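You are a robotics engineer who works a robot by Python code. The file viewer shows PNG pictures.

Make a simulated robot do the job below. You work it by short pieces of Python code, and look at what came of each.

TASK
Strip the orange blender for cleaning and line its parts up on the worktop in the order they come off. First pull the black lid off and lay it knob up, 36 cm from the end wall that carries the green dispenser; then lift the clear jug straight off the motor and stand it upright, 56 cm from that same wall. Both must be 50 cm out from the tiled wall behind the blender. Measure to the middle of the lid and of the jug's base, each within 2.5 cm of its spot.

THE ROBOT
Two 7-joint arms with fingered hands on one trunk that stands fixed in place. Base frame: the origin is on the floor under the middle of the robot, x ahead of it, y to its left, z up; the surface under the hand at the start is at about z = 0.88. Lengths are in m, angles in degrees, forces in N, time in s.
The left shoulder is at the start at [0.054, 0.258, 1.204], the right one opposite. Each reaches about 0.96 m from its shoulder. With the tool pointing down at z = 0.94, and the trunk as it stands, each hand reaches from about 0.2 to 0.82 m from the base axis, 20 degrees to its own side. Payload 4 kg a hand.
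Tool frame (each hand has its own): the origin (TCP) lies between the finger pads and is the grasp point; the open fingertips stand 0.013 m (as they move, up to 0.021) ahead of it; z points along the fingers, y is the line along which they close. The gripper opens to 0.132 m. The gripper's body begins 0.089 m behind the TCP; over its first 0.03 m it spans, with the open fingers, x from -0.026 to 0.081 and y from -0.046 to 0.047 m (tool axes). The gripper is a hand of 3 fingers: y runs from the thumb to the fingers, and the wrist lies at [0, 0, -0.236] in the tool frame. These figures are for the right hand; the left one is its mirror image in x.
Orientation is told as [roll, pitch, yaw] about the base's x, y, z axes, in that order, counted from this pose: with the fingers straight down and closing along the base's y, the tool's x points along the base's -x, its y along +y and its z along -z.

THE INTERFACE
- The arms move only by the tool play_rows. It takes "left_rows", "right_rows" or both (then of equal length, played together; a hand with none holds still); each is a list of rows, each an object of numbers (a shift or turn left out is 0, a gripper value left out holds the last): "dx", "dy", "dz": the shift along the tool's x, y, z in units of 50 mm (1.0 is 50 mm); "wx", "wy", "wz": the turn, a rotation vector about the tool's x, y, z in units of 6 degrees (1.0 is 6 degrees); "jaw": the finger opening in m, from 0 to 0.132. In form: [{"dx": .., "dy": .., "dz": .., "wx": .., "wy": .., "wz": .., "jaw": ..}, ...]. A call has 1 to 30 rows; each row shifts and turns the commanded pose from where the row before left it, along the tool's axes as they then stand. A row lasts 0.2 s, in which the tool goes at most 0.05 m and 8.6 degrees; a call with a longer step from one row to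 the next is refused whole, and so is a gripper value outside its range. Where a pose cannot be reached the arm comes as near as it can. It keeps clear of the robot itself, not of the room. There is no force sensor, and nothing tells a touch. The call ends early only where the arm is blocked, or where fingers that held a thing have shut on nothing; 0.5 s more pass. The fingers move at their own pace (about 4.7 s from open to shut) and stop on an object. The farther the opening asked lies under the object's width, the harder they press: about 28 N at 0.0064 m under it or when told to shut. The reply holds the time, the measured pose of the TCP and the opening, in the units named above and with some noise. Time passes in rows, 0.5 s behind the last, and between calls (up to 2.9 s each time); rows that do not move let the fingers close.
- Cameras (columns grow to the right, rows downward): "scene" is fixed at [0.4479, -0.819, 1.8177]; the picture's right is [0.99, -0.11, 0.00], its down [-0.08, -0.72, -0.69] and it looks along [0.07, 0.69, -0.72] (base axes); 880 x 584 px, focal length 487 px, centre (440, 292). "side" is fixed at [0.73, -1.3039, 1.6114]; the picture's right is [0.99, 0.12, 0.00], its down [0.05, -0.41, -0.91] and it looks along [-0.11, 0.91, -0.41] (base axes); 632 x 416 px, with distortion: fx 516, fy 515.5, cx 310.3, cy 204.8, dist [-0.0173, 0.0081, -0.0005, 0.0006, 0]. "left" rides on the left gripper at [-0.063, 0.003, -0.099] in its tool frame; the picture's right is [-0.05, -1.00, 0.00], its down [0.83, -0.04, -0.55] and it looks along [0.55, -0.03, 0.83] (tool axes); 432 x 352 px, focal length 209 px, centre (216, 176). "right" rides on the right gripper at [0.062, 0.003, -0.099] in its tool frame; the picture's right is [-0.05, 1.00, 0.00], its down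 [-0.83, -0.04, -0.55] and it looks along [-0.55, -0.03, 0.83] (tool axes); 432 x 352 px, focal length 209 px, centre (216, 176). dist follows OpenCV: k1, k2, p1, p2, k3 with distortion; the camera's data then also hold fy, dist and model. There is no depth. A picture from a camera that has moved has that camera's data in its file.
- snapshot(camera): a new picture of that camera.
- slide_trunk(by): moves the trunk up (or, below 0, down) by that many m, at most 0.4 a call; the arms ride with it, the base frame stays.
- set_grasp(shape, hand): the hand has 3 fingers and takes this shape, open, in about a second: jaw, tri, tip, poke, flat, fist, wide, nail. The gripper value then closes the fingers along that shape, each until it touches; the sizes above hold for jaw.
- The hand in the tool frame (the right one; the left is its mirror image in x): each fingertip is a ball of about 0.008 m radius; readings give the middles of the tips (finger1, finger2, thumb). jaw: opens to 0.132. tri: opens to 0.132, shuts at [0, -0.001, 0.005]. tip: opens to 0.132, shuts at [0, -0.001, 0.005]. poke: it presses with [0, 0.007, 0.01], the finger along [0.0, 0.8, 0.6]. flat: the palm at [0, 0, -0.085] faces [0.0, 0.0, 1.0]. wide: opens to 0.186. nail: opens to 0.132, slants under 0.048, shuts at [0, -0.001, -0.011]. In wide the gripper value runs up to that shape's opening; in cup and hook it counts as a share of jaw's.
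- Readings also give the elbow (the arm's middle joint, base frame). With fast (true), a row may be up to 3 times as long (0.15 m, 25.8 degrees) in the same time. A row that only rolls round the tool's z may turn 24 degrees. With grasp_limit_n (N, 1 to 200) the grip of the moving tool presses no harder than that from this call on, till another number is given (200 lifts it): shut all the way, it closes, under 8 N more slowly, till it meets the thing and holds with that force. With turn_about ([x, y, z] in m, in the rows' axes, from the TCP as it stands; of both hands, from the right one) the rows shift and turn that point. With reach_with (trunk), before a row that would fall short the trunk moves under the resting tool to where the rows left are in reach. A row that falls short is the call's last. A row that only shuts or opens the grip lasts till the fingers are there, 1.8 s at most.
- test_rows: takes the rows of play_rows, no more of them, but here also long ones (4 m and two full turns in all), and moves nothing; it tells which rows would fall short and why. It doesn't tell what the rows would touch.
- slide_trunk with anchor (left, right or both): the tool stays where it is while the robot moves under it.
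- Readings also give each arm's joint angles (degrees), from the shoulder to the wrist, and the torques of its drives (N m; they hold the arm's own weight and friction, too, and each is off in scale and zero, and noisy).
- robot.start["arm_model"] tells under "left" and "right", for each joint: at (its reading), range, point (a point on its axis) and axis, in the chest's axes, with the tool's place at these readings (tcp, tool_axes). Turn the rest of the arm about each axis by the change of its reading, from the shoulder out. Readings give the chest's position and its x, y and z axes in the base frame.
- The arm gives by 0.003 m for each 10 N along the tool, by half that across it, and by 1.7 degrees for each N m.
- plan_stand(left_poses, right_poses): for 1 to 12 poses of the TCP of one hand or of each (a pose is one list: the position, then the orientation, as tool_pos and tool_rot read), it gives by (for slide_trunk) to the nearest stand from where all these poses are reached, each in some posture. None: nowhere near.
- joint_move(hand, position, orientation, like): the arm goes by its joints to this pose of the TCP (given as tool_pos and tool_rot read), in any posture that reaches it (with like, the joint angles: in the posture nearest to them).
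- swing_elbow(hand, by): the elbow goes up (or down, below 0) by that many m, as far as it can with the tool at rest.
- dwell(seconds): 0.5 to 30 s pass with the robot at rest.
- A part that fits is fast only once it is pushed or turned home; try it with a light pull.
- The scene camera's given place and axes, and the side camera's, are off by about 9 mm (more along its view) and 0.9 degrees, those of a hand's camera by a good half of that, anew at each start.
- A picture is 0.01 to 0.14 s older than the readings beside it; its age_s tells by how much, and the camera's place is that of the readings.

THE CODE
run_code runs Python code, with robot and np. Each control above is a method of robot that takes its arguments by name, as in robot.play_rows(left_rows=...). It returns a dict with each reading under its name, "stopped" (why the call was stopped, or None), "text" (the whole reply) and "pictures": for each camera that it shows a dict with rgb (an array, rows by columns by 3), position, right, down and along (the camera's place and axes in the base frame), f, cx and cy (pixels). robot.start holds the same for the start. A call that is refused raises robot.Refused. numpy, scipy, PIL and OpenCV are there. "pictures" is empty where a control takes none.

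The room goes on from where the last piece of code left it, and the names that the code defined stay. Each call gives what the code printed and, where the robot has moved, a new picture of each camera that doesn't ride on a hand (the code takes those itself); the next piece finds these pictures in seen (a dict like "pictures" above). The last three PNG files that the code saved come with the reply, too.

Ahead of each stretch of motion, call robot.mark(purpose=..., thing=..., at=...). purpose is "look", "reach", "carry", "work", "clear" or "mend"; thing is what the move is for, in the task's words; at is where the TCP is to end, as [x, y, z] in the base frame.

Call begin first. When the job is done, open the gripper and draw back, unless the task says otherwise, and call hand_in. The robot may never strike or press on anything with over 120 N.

Request:
begin()

```text
The code runs in /workdir/runs/start0.
time_s: 0.0
left_tool_pos: [0.3271, 0.3658, 1.3841]
left_tool_rot: [-0.2, 0.0, 0.0]
left_opening: 0.1317
left_shape: jaw
left_fingertips: [[-0.0122, 0.074, 0.0047], [0.0115, 0.0746, 0.0048], [-0.0005, -0.075, 0.0041]]
left_joint angles: [21.8, 132.7, 19.0, 93.2, -41.0, 115.3, -73.2]
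left_joint torques: [5.51, 10.34, 6.56, -5.44, 0.66, 0.0, -0.13]
left_elbow: [0.0244, 0.5014, 1.4421]
right_tool_pos: [0.4161, 0.0114, 1.395]
right_tool_rot: [0.0, 0.0, -0.1]
right_opening: 0.1319
right_shape: jaw
right_fingertips: [[0.0117, 0.0749, 0.0043], [-0.0123, 0.0737, 0.0048], [-0.0001, -0.0746, 0.0047]]
right_joint angles: [143.9, 13.1, -77.8, 79.9, 134.9, -115.1, -7.4]
right_joint torques: [13.54, 4.66, 5.9, -4.52, -0.58, 0.0, -0.08]
right_elbow: [0.2834, -0.3057, 1.4536]
trunk travel left (down, up): [-0.236, 0.225]
chest position: [0.0169, 0.0024, 1.2079]
chest axes: [[0.9911, -0.0006, -0.1333], [0.0004, 1.0, -0.0015], [0.1333, 0.0014, 0.9911]]
at 0 s; pictures: scene, side
```

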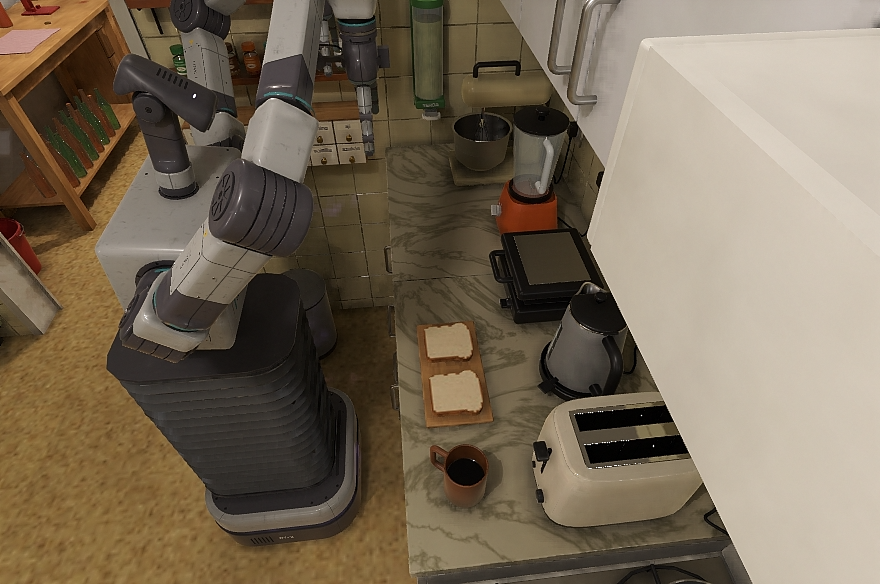

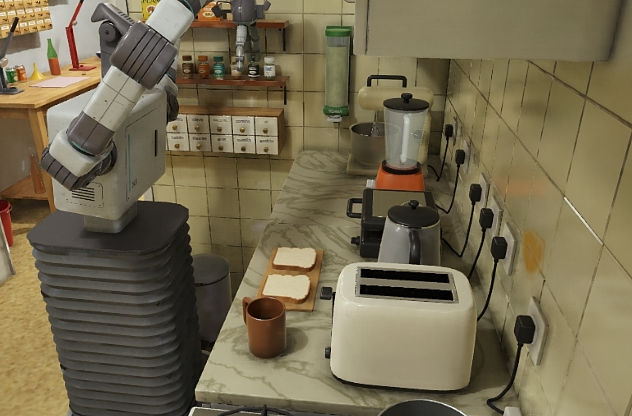

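```python
from PIL import Image
import cv2, pickle
print(robot.start.keys())
print(robot.start['arm_model'])
P={}
for c in ['scene','side','left','right']:
    r=robot.snapshot(camera=c)
    P[c]=r['pictures'][c]
    print(c,{k:v for k,v in P[c].items() if k!='rgb'})
def crop(p,box,s,name):
    im=Image.fromarray(p['rgb']).crop(box)
    im=im.resize((im.width*s,im.height*s),Image.BICUBIC); im.save(name)
crop(P['scene'],(370,40,630,300),4,'a.png')
crop(P['left'],(0,0,432,352),2,'l.png')
crop(P['right'],(0,0,432,352),2,'r.png')
```

```text
dict_keys(['stopped', 'text', 'time_s', 'left_tool_pos', 'left_tool_rot', 'left_opening', 'left_shape', 'left_fingertips', 'left_joint angles', 'left_joint torques', 'left_elbow', 'right_tool_pos', 'right_tool_rot', 'right_opening', 'right_shape', 'right_fingertips', 'right_joint angles', 'right_joint torques', 'right_elbow', 'trunk travel left (down, up)', 'chest position', 'chest axes', 'pictures', 'arm_model'])
{'left': {'at': [21.85, 132.71, 18.99, 93.2, -41.04, 115.28, -73.23], 'range': [[-66.0, 170.0], [-23.0, 147.0], [-147.0, 147.0], [2.0, 144.0], [-164.0, 164.0], [-115.0, 115.0], [-172.0, 172.0]], 'point': [[0.0367, 0.1828, 0.0009], [0.0367, 0.2564, 0.001], [0.0108, 0.3311, 0.0652], [-0.0248, 0.4986, 0.2331], [0.0639, 0.4901, 0.3182], [0.2479, 0.3614, 0.4522], [0.2553, 0.3615, 0.3977]], 'axis': [[0.0002, -1.0, -0.0015], [0.9272, -0.0004, 0.3746], [0.2542, -0.7338, -0.63], [0.5618, 0.6423, -0.5213], [-0.8002, 0.262, -0.5395], [0.2859, 0.9574, 0.0409], [-0.1349, -0.002, 0.9909]], 'slides': [False, False, False, False, False, False, False], 'tcp': [0.2798, 0.3619, 0.218], 'tool_axes': [[-0.9909, 0.0003, -0.1349], [0.0, 1.0, 0.0021], [0.1349, 0.002, -0.9909]]}, 'right': {'at': [143.89, 13.13, -77.78, 79.87, 134.92, -115.12, -7.45],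 'range': [[-66.0, 170.0], [-23.0, 147.0], [-147.0, 147.0], [2.0, 144.0], [-164.0, 164.0], [-115.0, 115.0], [-172.0, 172.0]], 'point': [[0.0368, -0.1864, 0.0003], [0.0368, -0.26, 0.0002], [0.0951, -0.2832, 0.0805], [0.2297, -0.3075, 0.2774], [0.2549, -0.2131, 0.3525], [0.3341, 0.0054, 0.4724], [0.3415, 0.0055, 0.4179]], 'axis': [[0.0002, -1.0, -0.0015], [0.8094, 0.001, -0.5872], [0.5719, -0.2283, 0.7879], [-0.8193, -0.207, 0.5347], [0.0601, 0.8964, 0.4392], [0.9823, -0.1314, 0.1336], [0.1352, 0.0028, -0.9908]], 'slides': [False, False, False, False, False, False, False], 'tcp': [0.366, 0.006, 0.2383], 'tool_axes': [[-0.9908, 0.0018, -0.1352], [0.0014, 1.0, 0.003], [0.1352, 0.0028, -0.9908]]}}
scene {'position': array([ 0.4479, -0.819 ,  1.8177]), 'right': array([ 0.9942, -0.1073,  0.    ]), 'down': array([-0.0773, -0.7159, -0.6939]), 'along': array([ 0.0745,  0.6899, -0.7201]), 'f': 486.9, 'cx': 440.0, 'cy': 292.0, 'age_s': 0.096}
side {'position': array([ 0.73  , -1.3039,  1.6114]), 'right': array([0.9931, 0.1172, 0.    ]), 'down': array([ 0.048 , -0.4065, -0.9124]), 'along': array([-0.1069,  0.9061, -0.4093]), 'f': 516.0, 'cx': 310.3, 'cy': 204.8, 'fy': 515.5, 'dist': array([-0.0173,  0.0081, -0.0005,  0.0006,  0.    ]), 'model': 'radial', 'age_s': 0.075}
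left {'position': array([0.3902, 0.3661, 1.4818]), 'right': array([ 5.030e-02, -9.987e-01, -2.000e-04]), 'down': array([-0.8299, -0.0419,  0.5563]), 'along': array([-0.5556, -0.0278, -0.831 ]), 'f': 209.4, 'cx': 216.0, 'cy': 176.0, 'age_s': 0.035}
right {'position': array([0.3532, 0.0126, 1.4918]), 'right': array([ 5.180e-02,  9.986e-01, -6.000e-04]), 'down': array([ 0.8312, -0.0428,  0.5544]), 'along': array([ 0.5536, -0.0292, -0.8322]), 'f': 209.4, 'cx': 216.0, 'cy': 176.0, 'age_s': 0.027}
at 0 s; pictures: a.png, l.png, r.png
```

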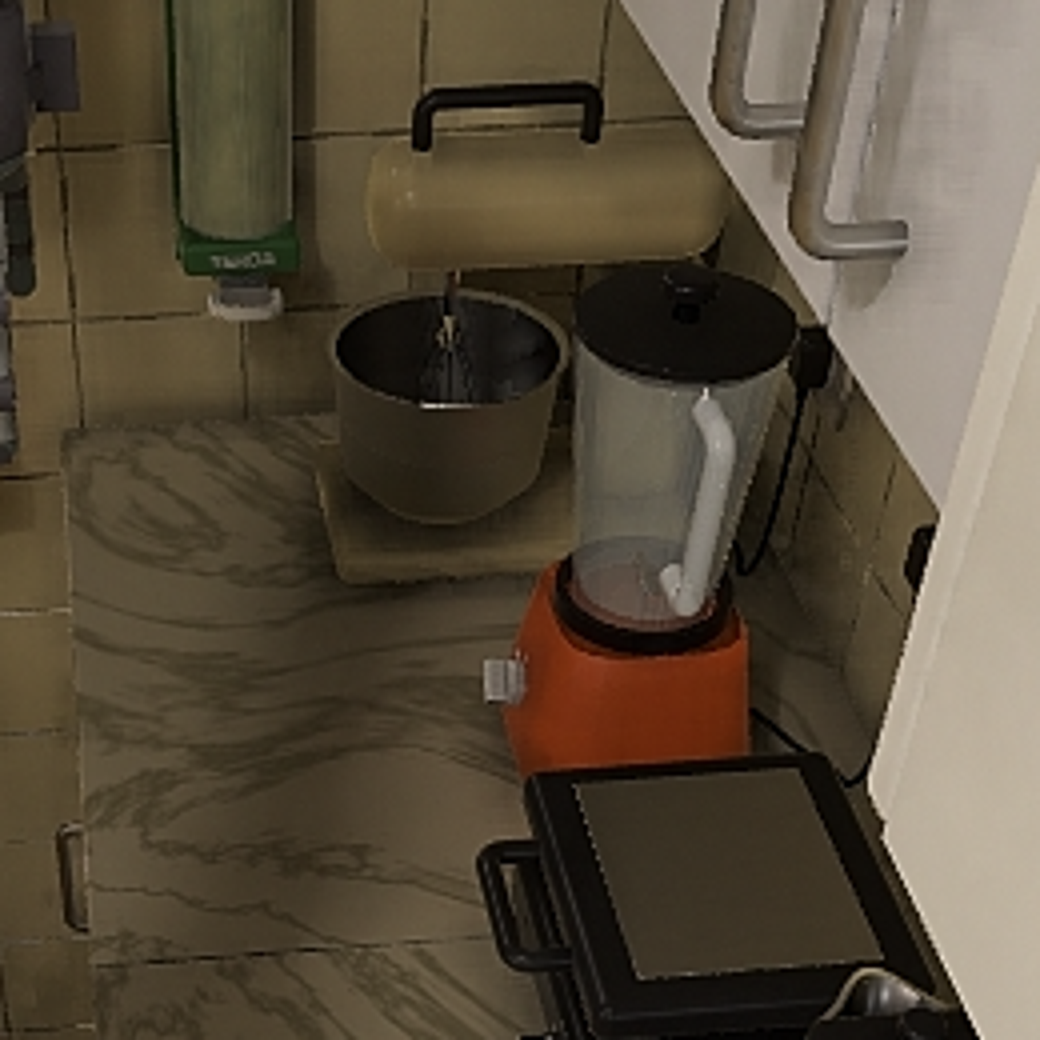

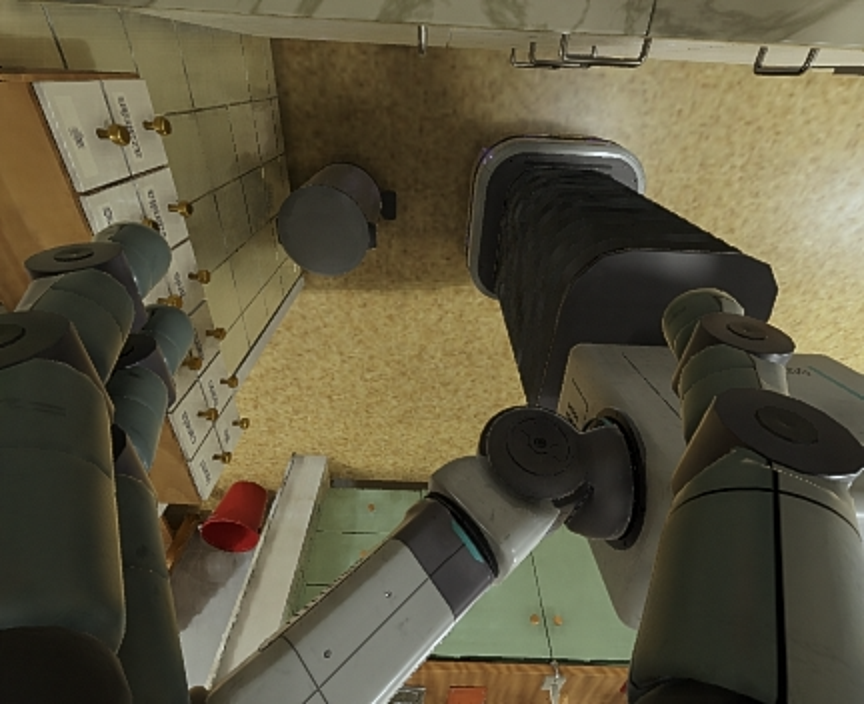

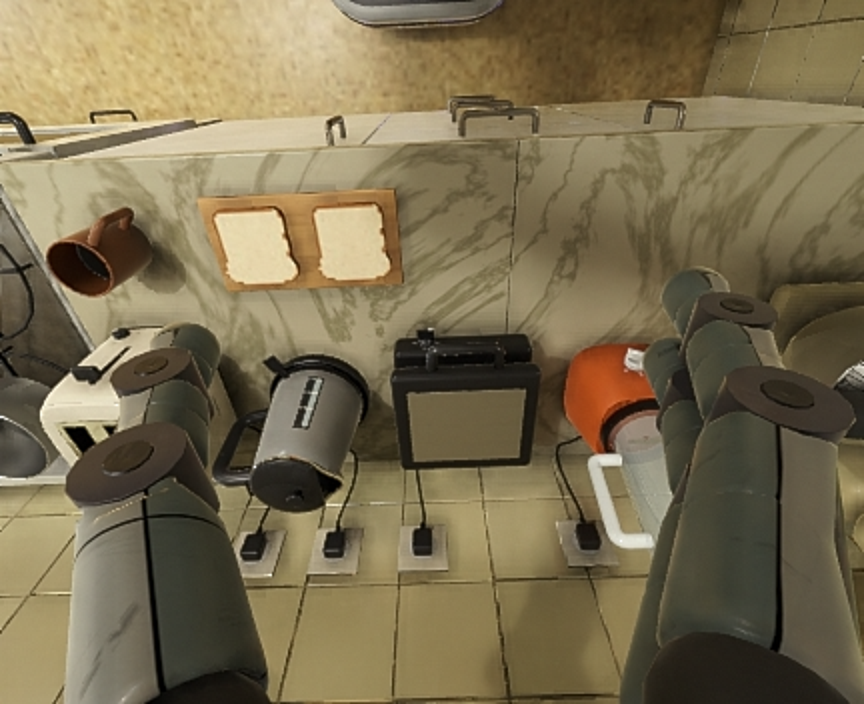

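```python
def crop(p,box,s,name,gain=1.0,grid=0):
    a=p['rgb'].astype(float)/255
    a=(a**(1/gain)*255).astype(np.uint8)
    im=Image.fromarray(a).crop(box)
    im=im.resize((im.width*s,im.height*s),Image.BICUBIC)
    if grid:
        from PIL import ImageDraw
        d=ImageDraw.Draw(im)
        for u in range((box[0]//grid+1)*grid,box[2],grid):
            x=(u-box[0]+0.5)*s; d.line([x,0,x,8],fill=(255,255,0)); d.text((x+2,8),str(u),fill=(255,255,0))
        for v in range((box[1]//grid+1)*grid,box[3],grid):
            y=(v-box[1]+0.5)*s; d.line([0,y,8,y],fill=(255,255,0)); d.text((10,y-5),str(v),fill=(255,255,0))
    im.save(name)
crop(P['side'],(280,40,500,240),5,'a.png',1.3,10)
crop(P['side'],(0,0,632,416),2,'b.png',1.2,20)
crop(P['scene'],(300,0,880,584),2,'c.png',1.3,20)
```

```text
at 0 s; pictures: a.png, b.png, c.png
```

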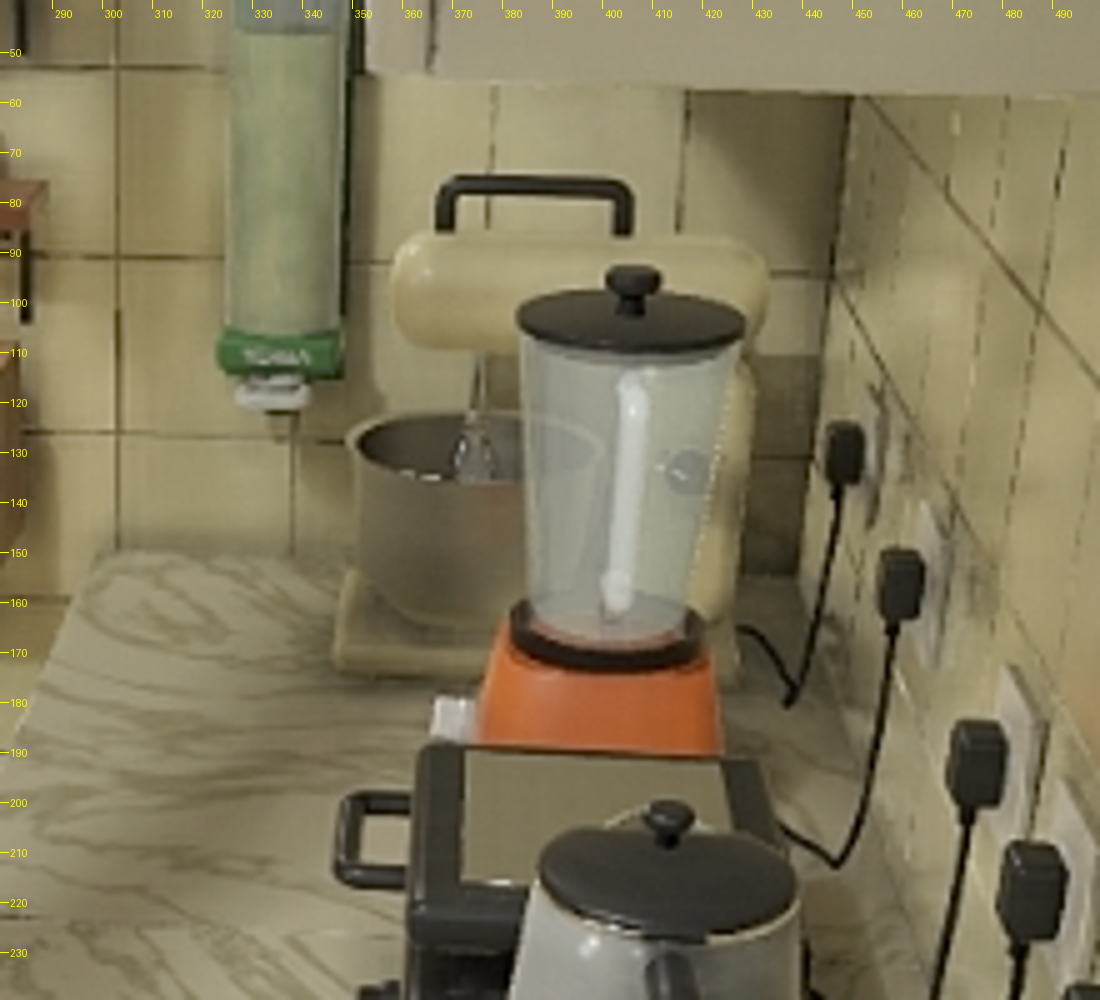

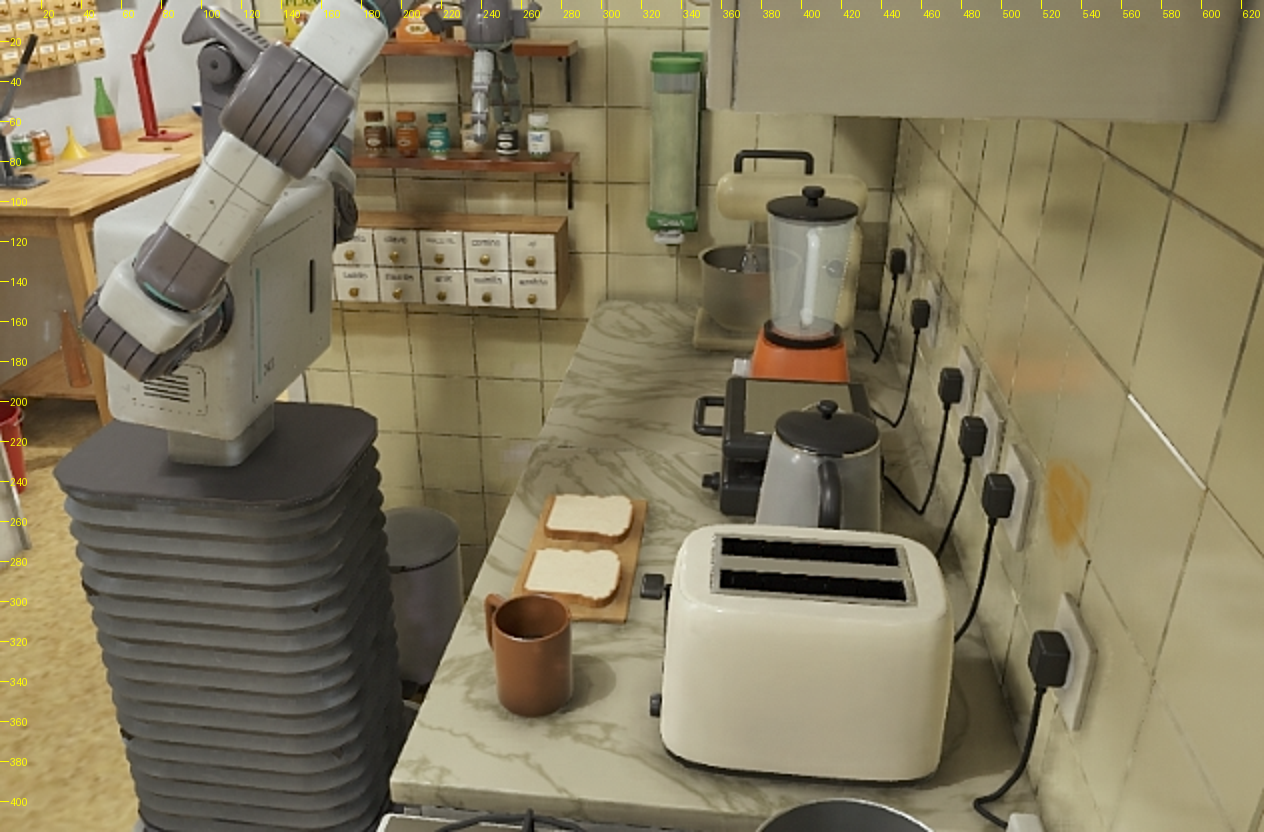

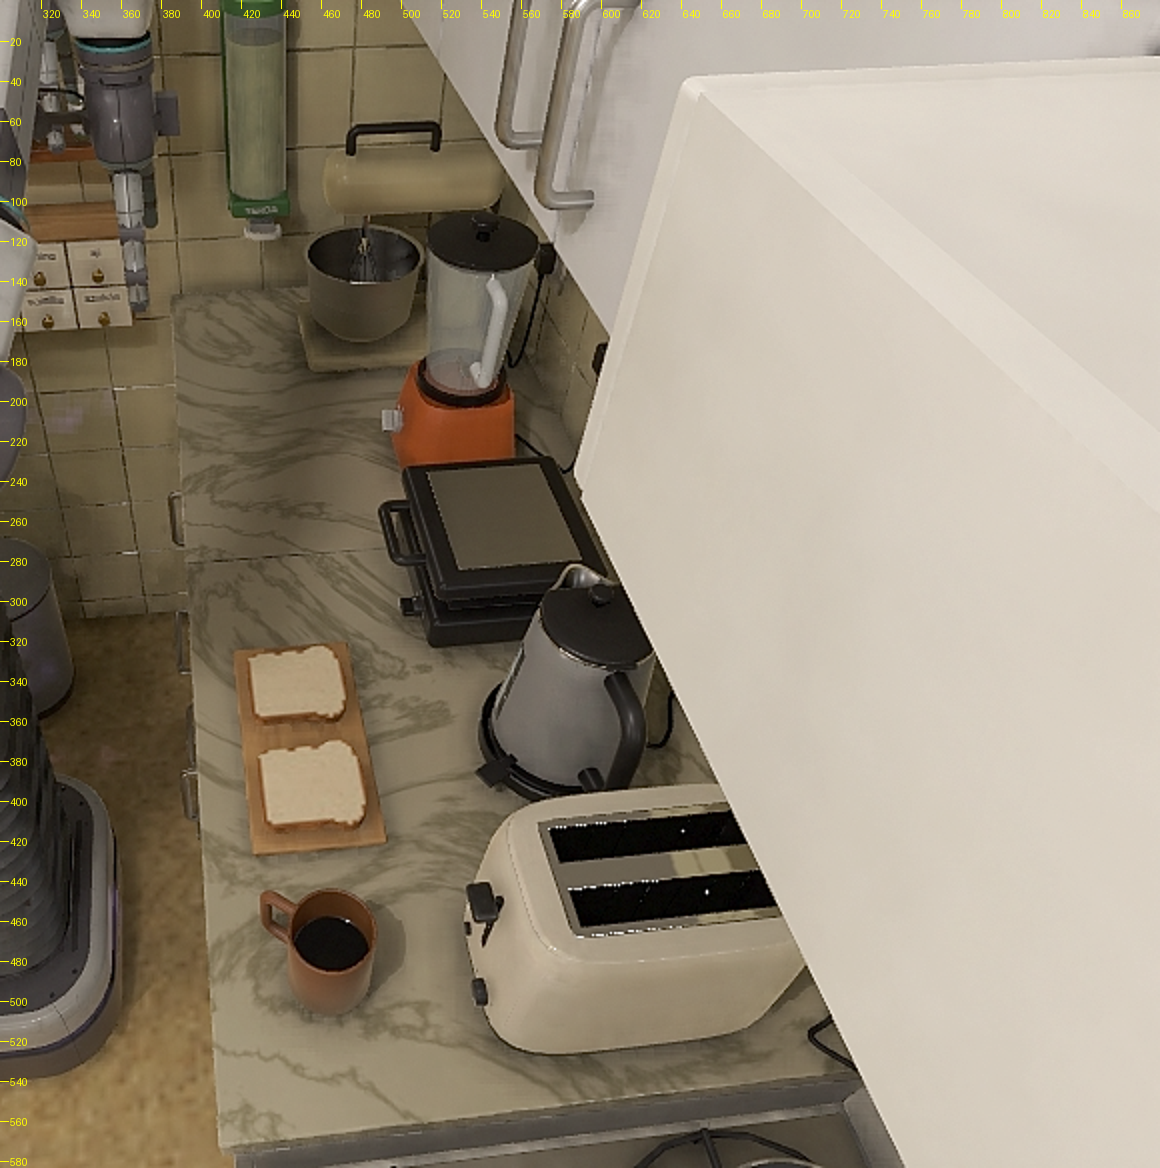

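```python
np.set_printoptions(precision=4,suppress=True)
def ray(p,u,v):
    if 'dist' in p:
        K=np.array([[p['f'],0,p['cx']],[0,p['fy'],p['cy']],[0,0,1]])
        x,y=cv2.undistortPoints(np.array([[[u,v]]],float),K,np.array(p['dist']))[0,0]
    else:
        x=(u-p['cx'])/p['f']; y=(v-p['cy'])/p['f']
    d=np.array(p['along'])+x*np.array(p['right'])+y*np.array(p['down'])
    return np.array(p['position']),d/np.linalg.norm(d)
def proj(p,X):
    d=np.array(X,float)-p['position']
    x=d@p['right']/(d@p['along']); y=d@p['down']/(d@p['along'])
    if 'dist' in p:
        k1,k2,p1,p2,k3=p['dist']; r2=x*x+y*y; g=1+k1*r2+k2*r2*r2
        x,y=x*g+2*p1*x*y+p2*(r2+2*x*x), y*g+p1*(r2+2*y*y)+2*p2*x*y
        return np.array([p['cx']+p['f']*x,p['cy']+p['fy']*y])
    return np.array([p['cx']+p['f']*x,p['cy']+p['f']*y])
def hit(p,u,v,val,ax=2):
    o,d=ray(p,u,v); return o+d*(val-o[ax])/d[ax]
def tri(*obs):
    A=np.zeros((3,3)); b=np.zeros(3)
    for p,u,v in obs:
        o,d=ray(p,u,v); M=np.eye(3)-np.outer(d,d); A+=M; b+=M@o
    X=np.linalg.solve(A,b)
    return X,[ (proj(p,X)-[u,v]).round(1) for p,u,v in obs]
S,D,L,R=P['scene'],P['side'],P['left'],P['right']
print('corner front-left',hit(S,386,148,.88),hit(D,299.5,149.7,.88),tri((S,386,148),(D,299.5,149.7)))
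print('corner back-left',hit(D,439,155,.88))
print('front-right',hit(S,409,572,.88),hit(D,195,389,.88),tri((S,409,572),(D,195,389)))
print('seam front',hit(S,393,280.5,.88),hit(D,263,223,.88),hit(R,259,70,.88), tri((S,393,280.5),(D,263,223),(R,259,70)))
print('back wall R',hit(R,190,230.5,.88),hit(R,280,227,.88))
print('knob',tri((S,542,110),(D,406,95)))
print('board corners',tri((S,416.5,324.5),(D,273.5,247),(R,197.5,94)),tri((S,426,426),(R,98.5,99)),tri((S,492.5,420),(D,313,310),(R,113.5,146)),tri((S,472.5,321),(D,324,250.5),(R,201.5,142)))
crop(R,(216,120,432,310),5,'a.png',1.2,10)
crop(R,(0,40,216,260),5,'b.png',1.2,10)
crop(S,(480,90,600,240),8,'c.png',1.6,10)
```

```text
corner front-left [0.4244 0.8447 0.88  ] [0.4184 0.918  0.88  ] (array([0.4316, 0.7778, 0.9221]), [array([ 1.7, -1.2]), array([-1.5,  0.8])])
corner back-left [1.0405 0.916  0.88  ]
front-right [ 0.42   -0.5802  0.88  ] [ 0.4197 -0.575   0.88  ] (array([ 0.4211, -0.581 ,  0.8855]), [array([ 0.5, -0.4]), array([-0.5,  0.2])])
seam front [0.4217 0.1366 0.88  ] [0.4049 0.1555 0.88  ] [0.4321 0.1212 0.88  ] (array([0.4219, 0.1144, 0.9026]), [array([-0.1, -0.2]), array([ 2.5, -0.5]), array([-0.9, -3.1])])
back wall R [ 1.0323 -0.1336  0.88  ] [1.0304 0.2456 0.88  ]
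knob (array([0.8321, 0.3185, 1.2626]), [array([ 2.3, -2.2]), array([-1.8,  1.6])])
board corners (array([ 0.4761, -0.0447,  0.9046]), [array([ 1. , -1.1]), array([-0.2,  0.5]), array([-0.4, -0.9])]) (array([ 0.4758, -0.3172,  0.8971]), [array([ 1.4, -0.4]), array([-0.5, -1.2])]) (array([ 0.6171, -0.3195,  0.8992]), [array([ 2.3, -0.5]), array([-1.3,  0. ]), array([ 0. , -0.6])]) (array([ 0.6167, -0.0462,  0.9028]), [array([ 1.8, -1.3]), array([-1.2,  0.7]), array([-0.2, -0.5])])
at 0 s; pictures: a.png, b.png, c.png
```

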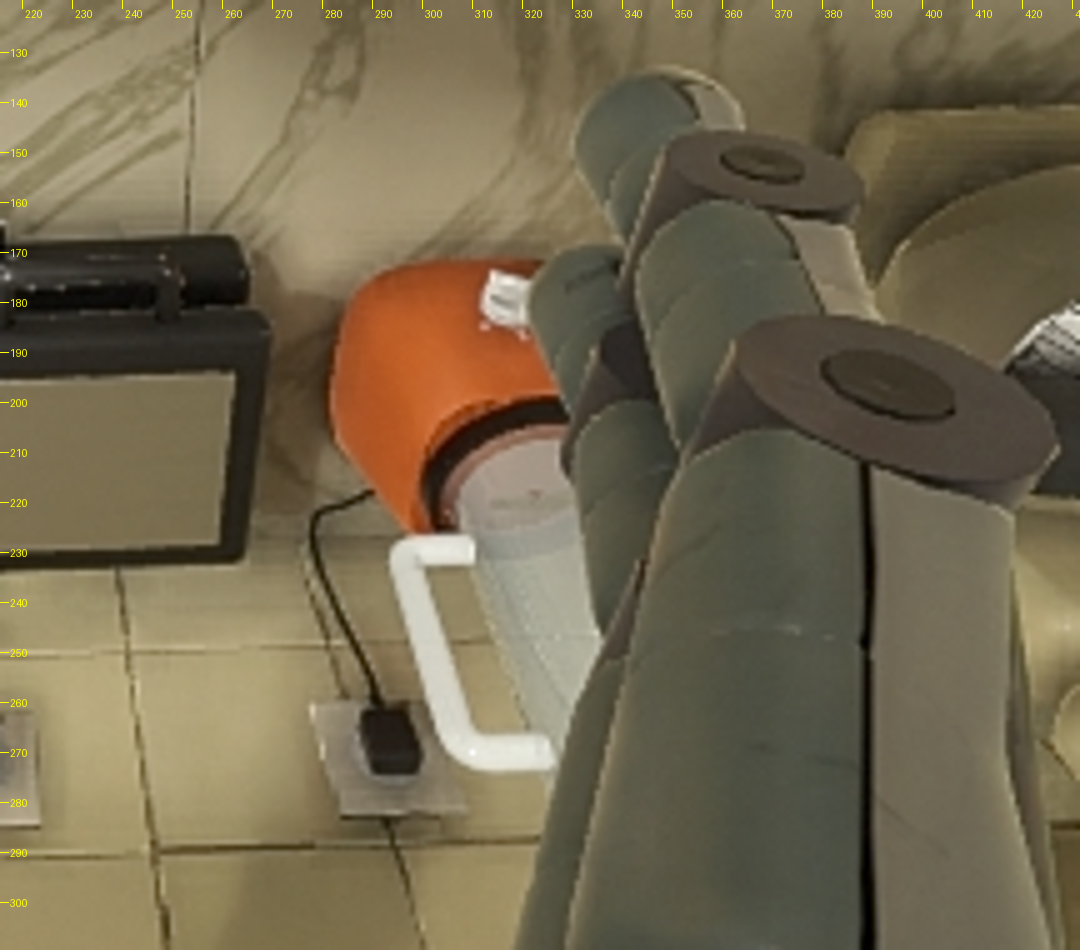

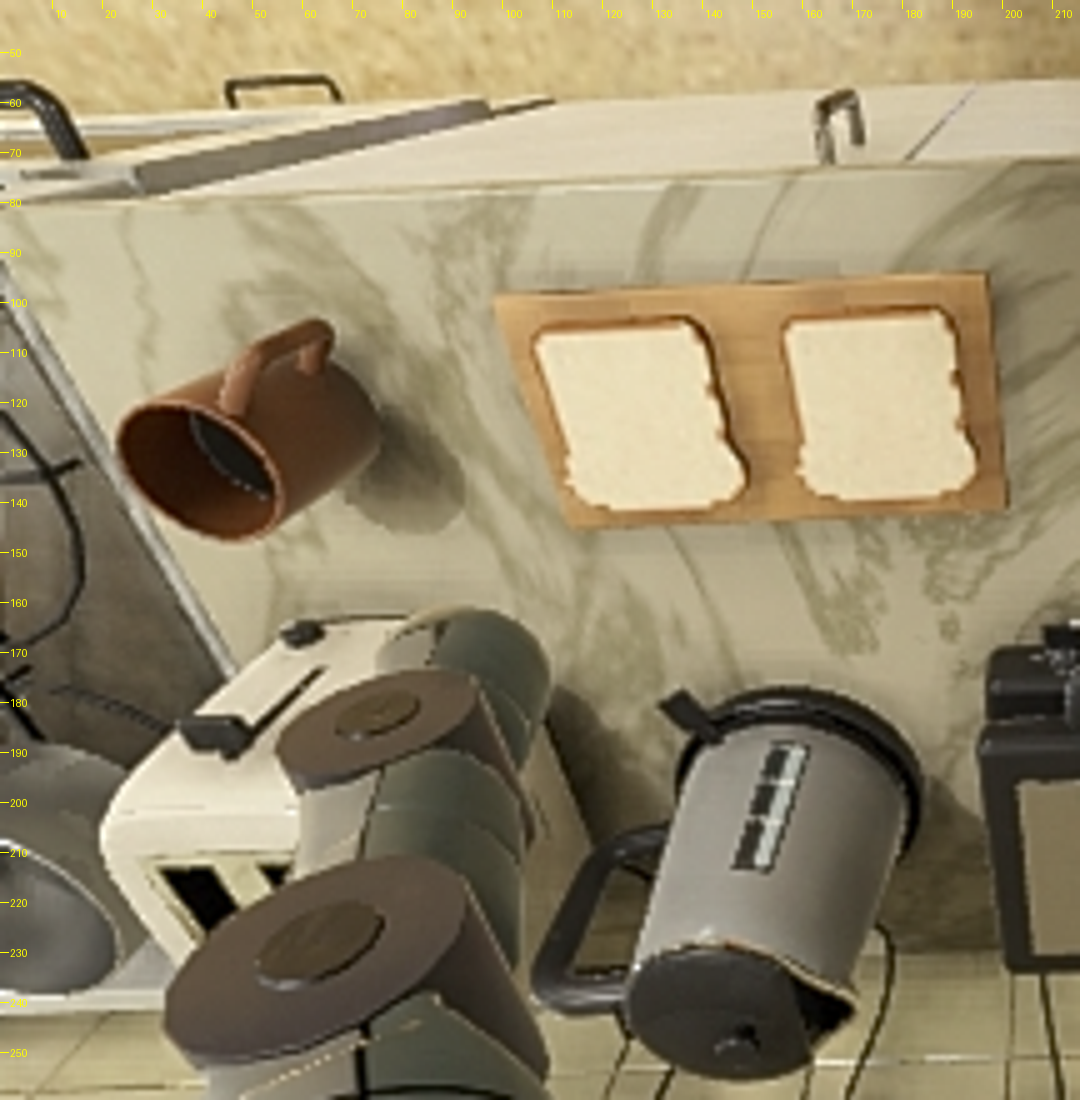

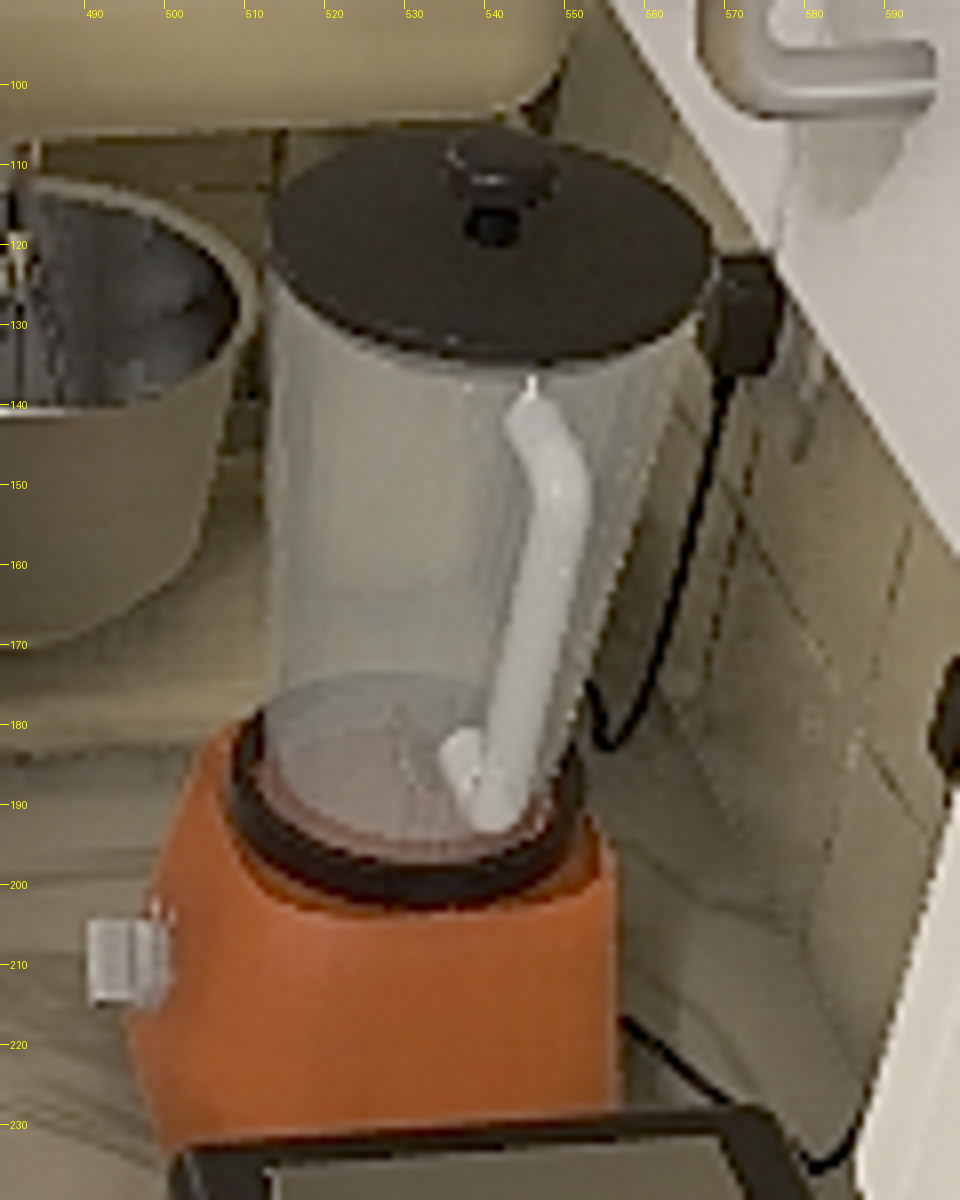

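```python
c=hit(D,609,60.5,1.03,0); print('cupboard near back bottom',c)
print('cupboard near front bottom',hit(D,353.5,54,c[1],1))
for z in [1.38,1.40,1.42,1.45]: print(hit(S,507,0,z),hit(S,600,160,z))
crop(L,(0,0,216,200),5,'a.png',1.4,10)
crop(S,(280,0,480,200),6,'b.png',1.6,10)
crop(D,(150,0,360,180),6,'c.png',1.3,10)
```

```text
cupboard near back bottom [ 1.03   -0.5894  1.5111]
cupboard near front bottom [ 0.7039 -0.5894  1.5133]
[0.8189 0.7714 1.38  ] [ 0.7952 -0.1207  1.38  ]
[0.802  0.6988 1.4   ] [ 0.7794 -0.1526  1.4   ]
[0.785  0.6261 1.42  ] [ 0.7635 -0.1845  1.42  ]
[0.7596 0.5171 1.45  ] [ 0.7397 -0.2324  1.45  ]
at 0 s; pictures: a.png, b.png, c.png
```

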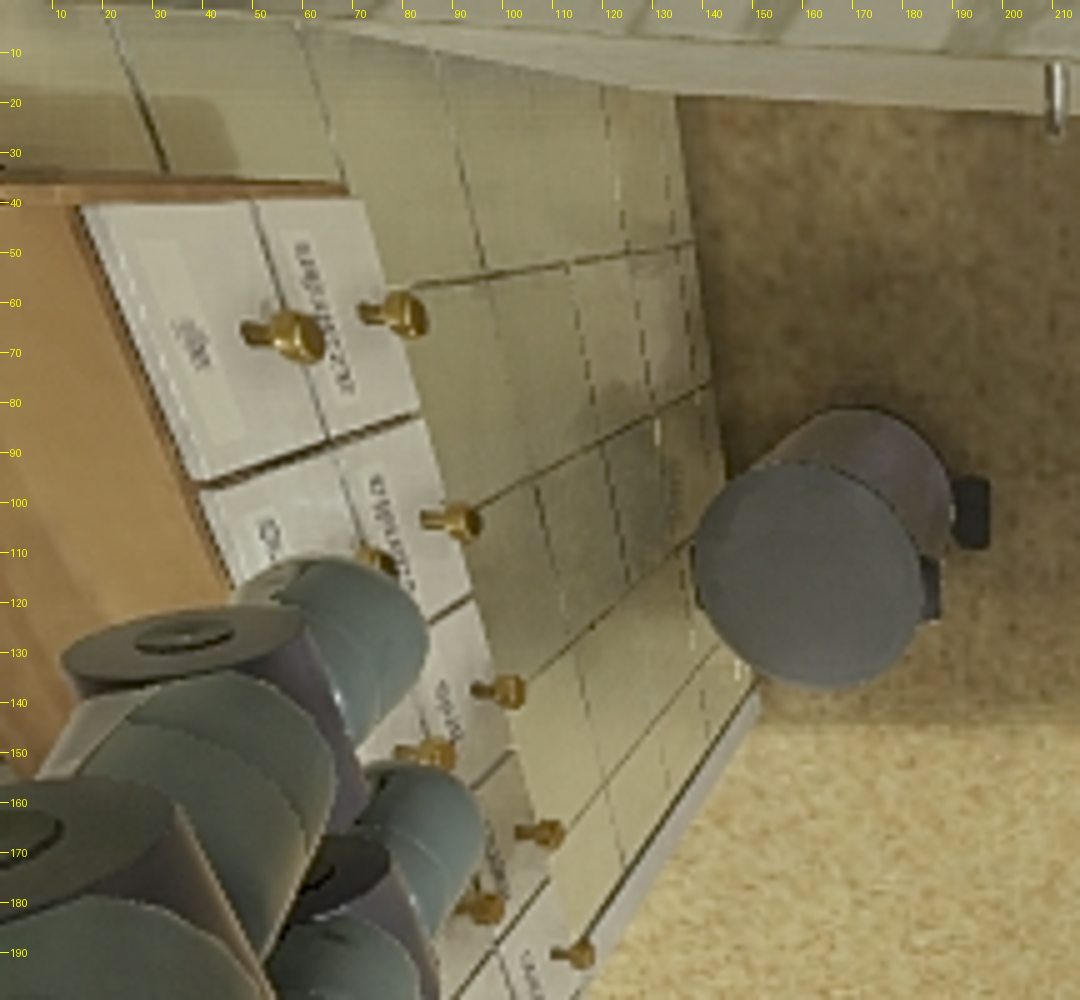

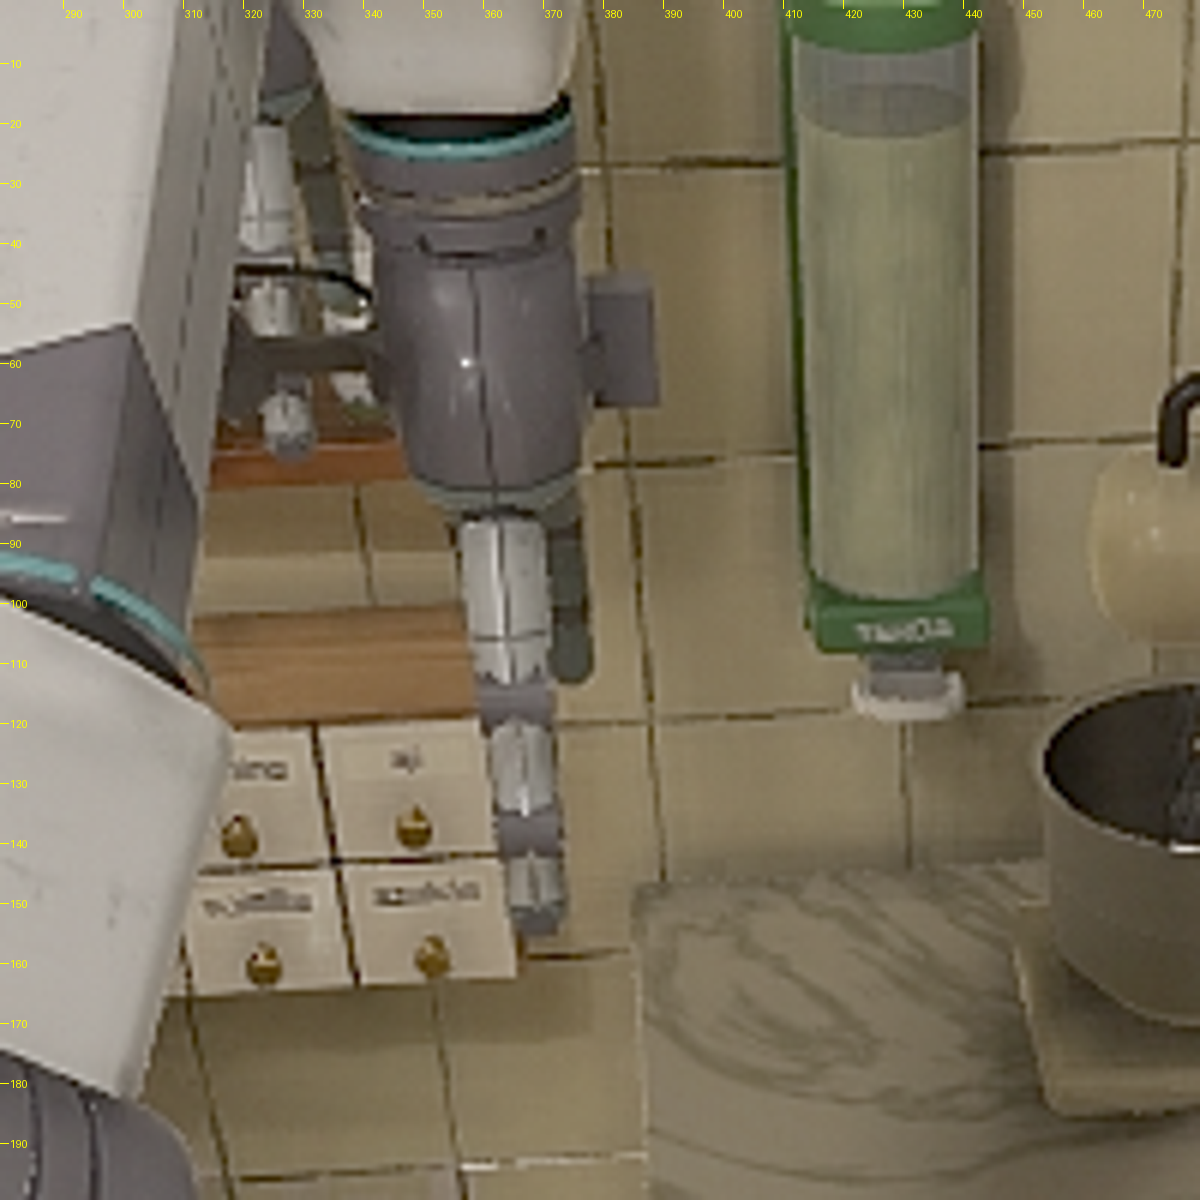

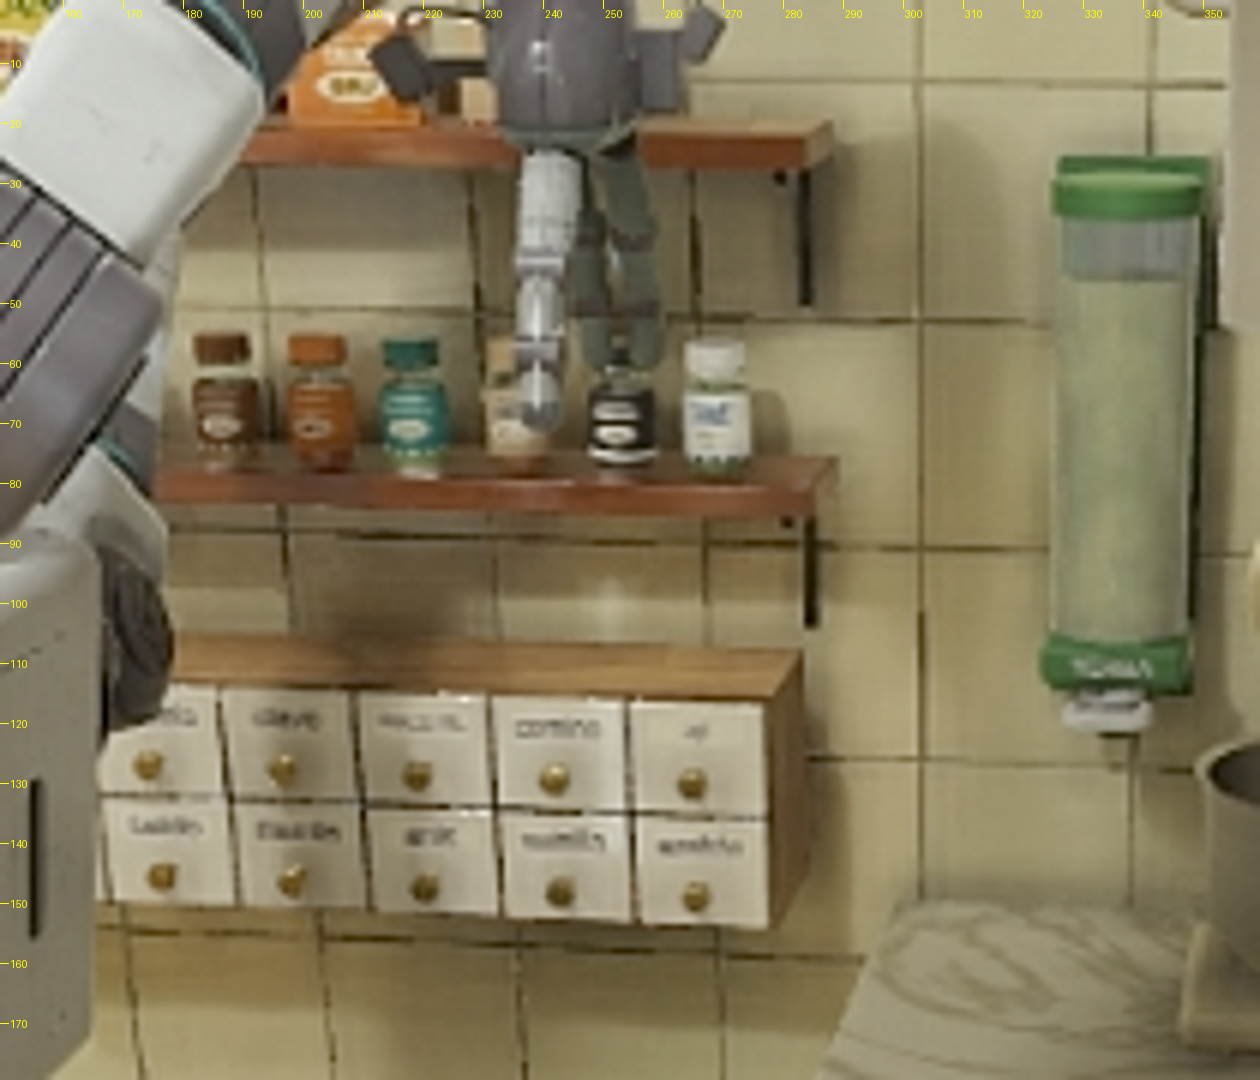

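```python
crop(S,(300,170,540,440),4,'a.png',1.6,10)
crop(D,(180,200,400,410),5,'b.png',1.2,10)
crop(R,(190,0,432,200),5,'c.png',1.1,10)
```

```text
at 0 s; pictures: a.png, b.png, c.png
```

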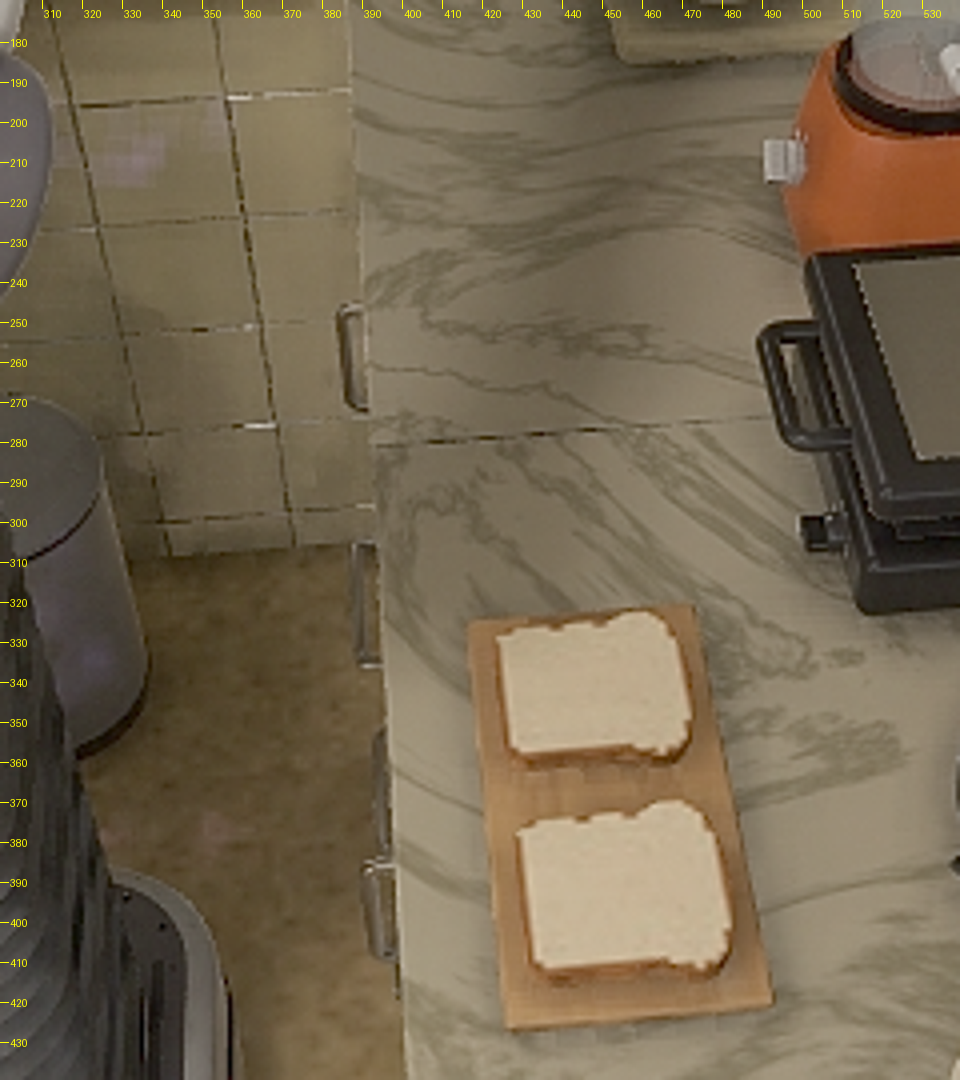

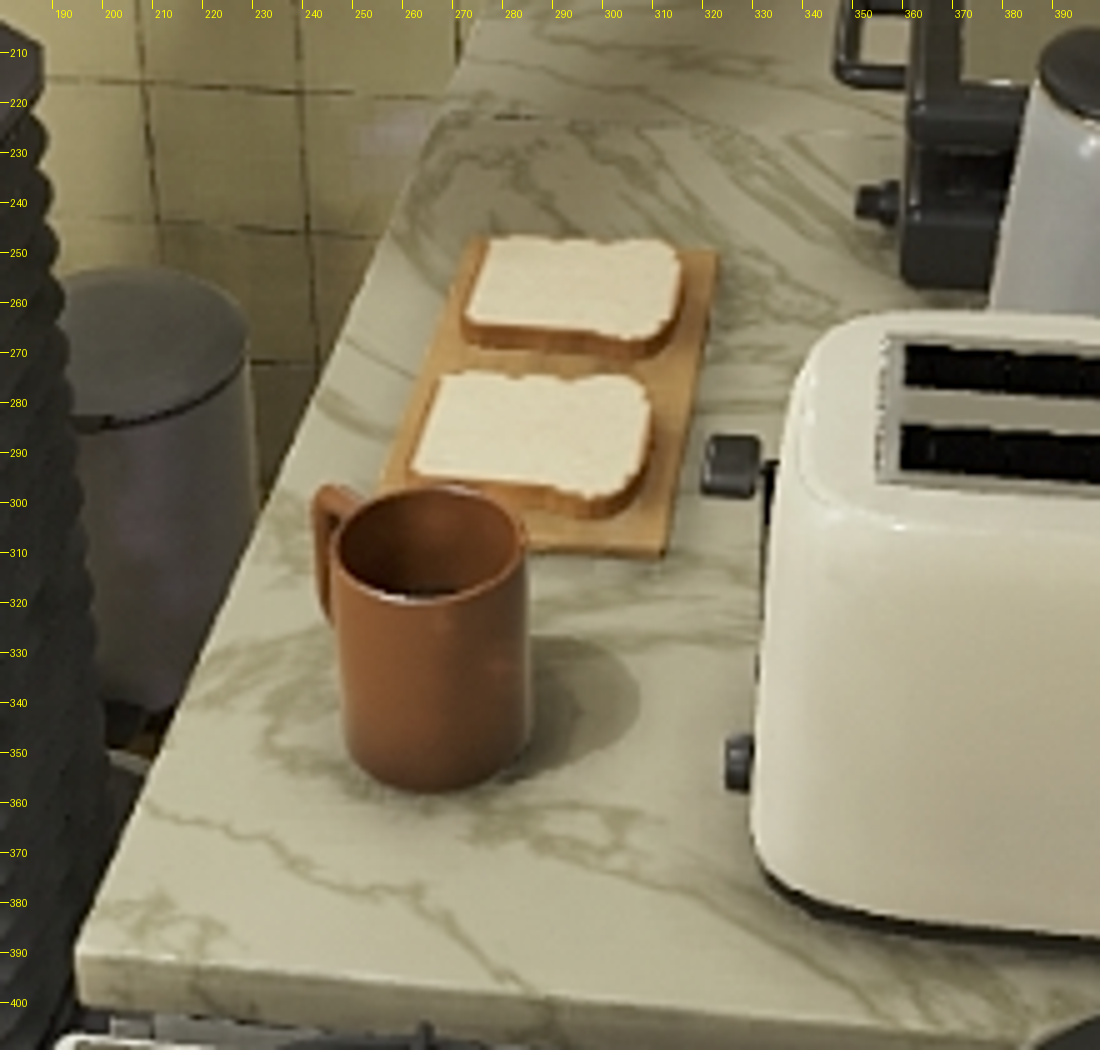

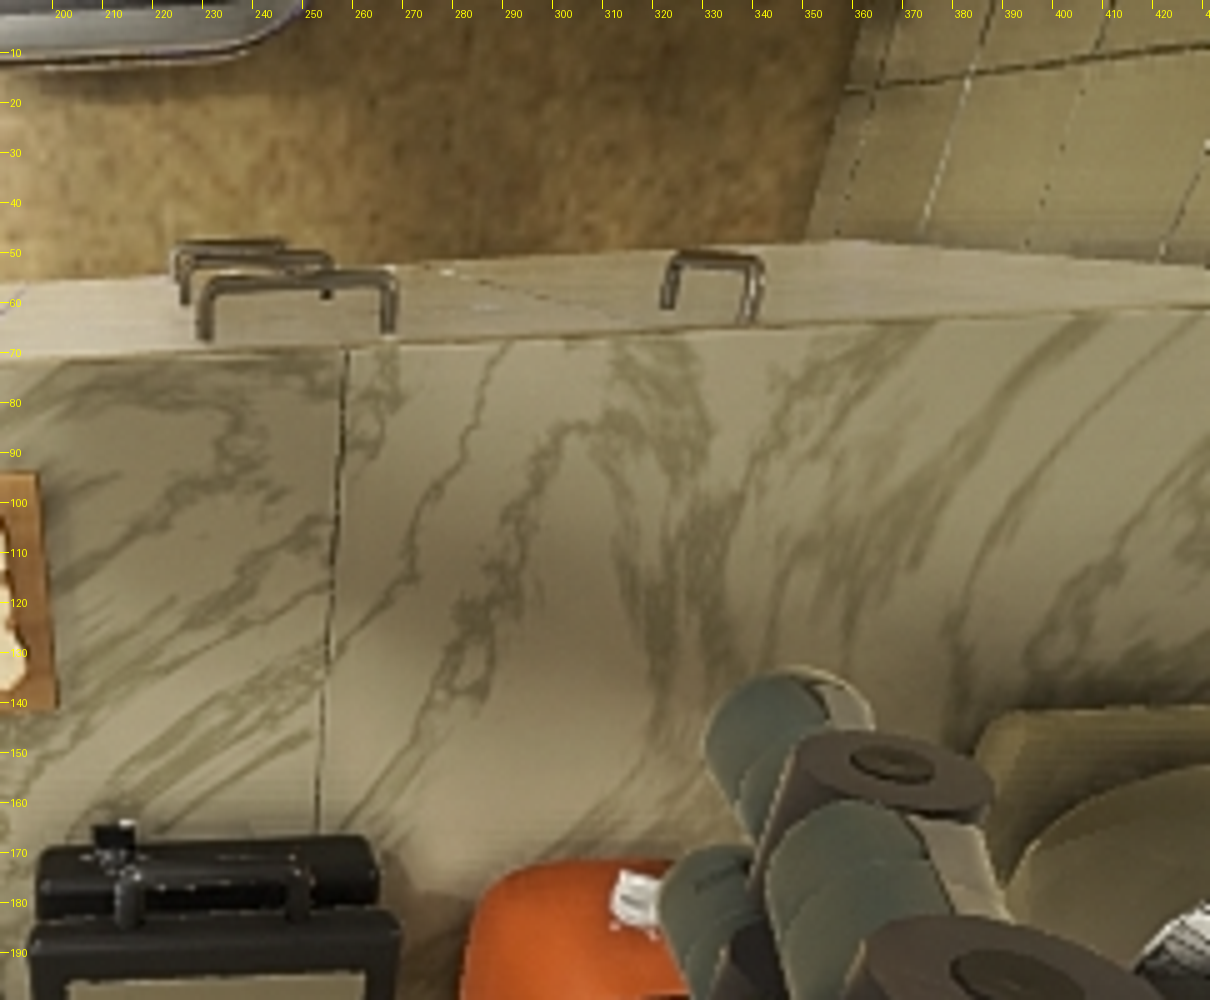

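```python
crop(D,(420,100,632,416),4,'a.png',1.3,10)
crop(R,(100,200,340,352),5,'b.png',1.0,10)
crop(S,(380,400,740,584),3,'c.png',1.4,10)
```

```text
at 0 s; pictures: a.png, b.png, c.png
```

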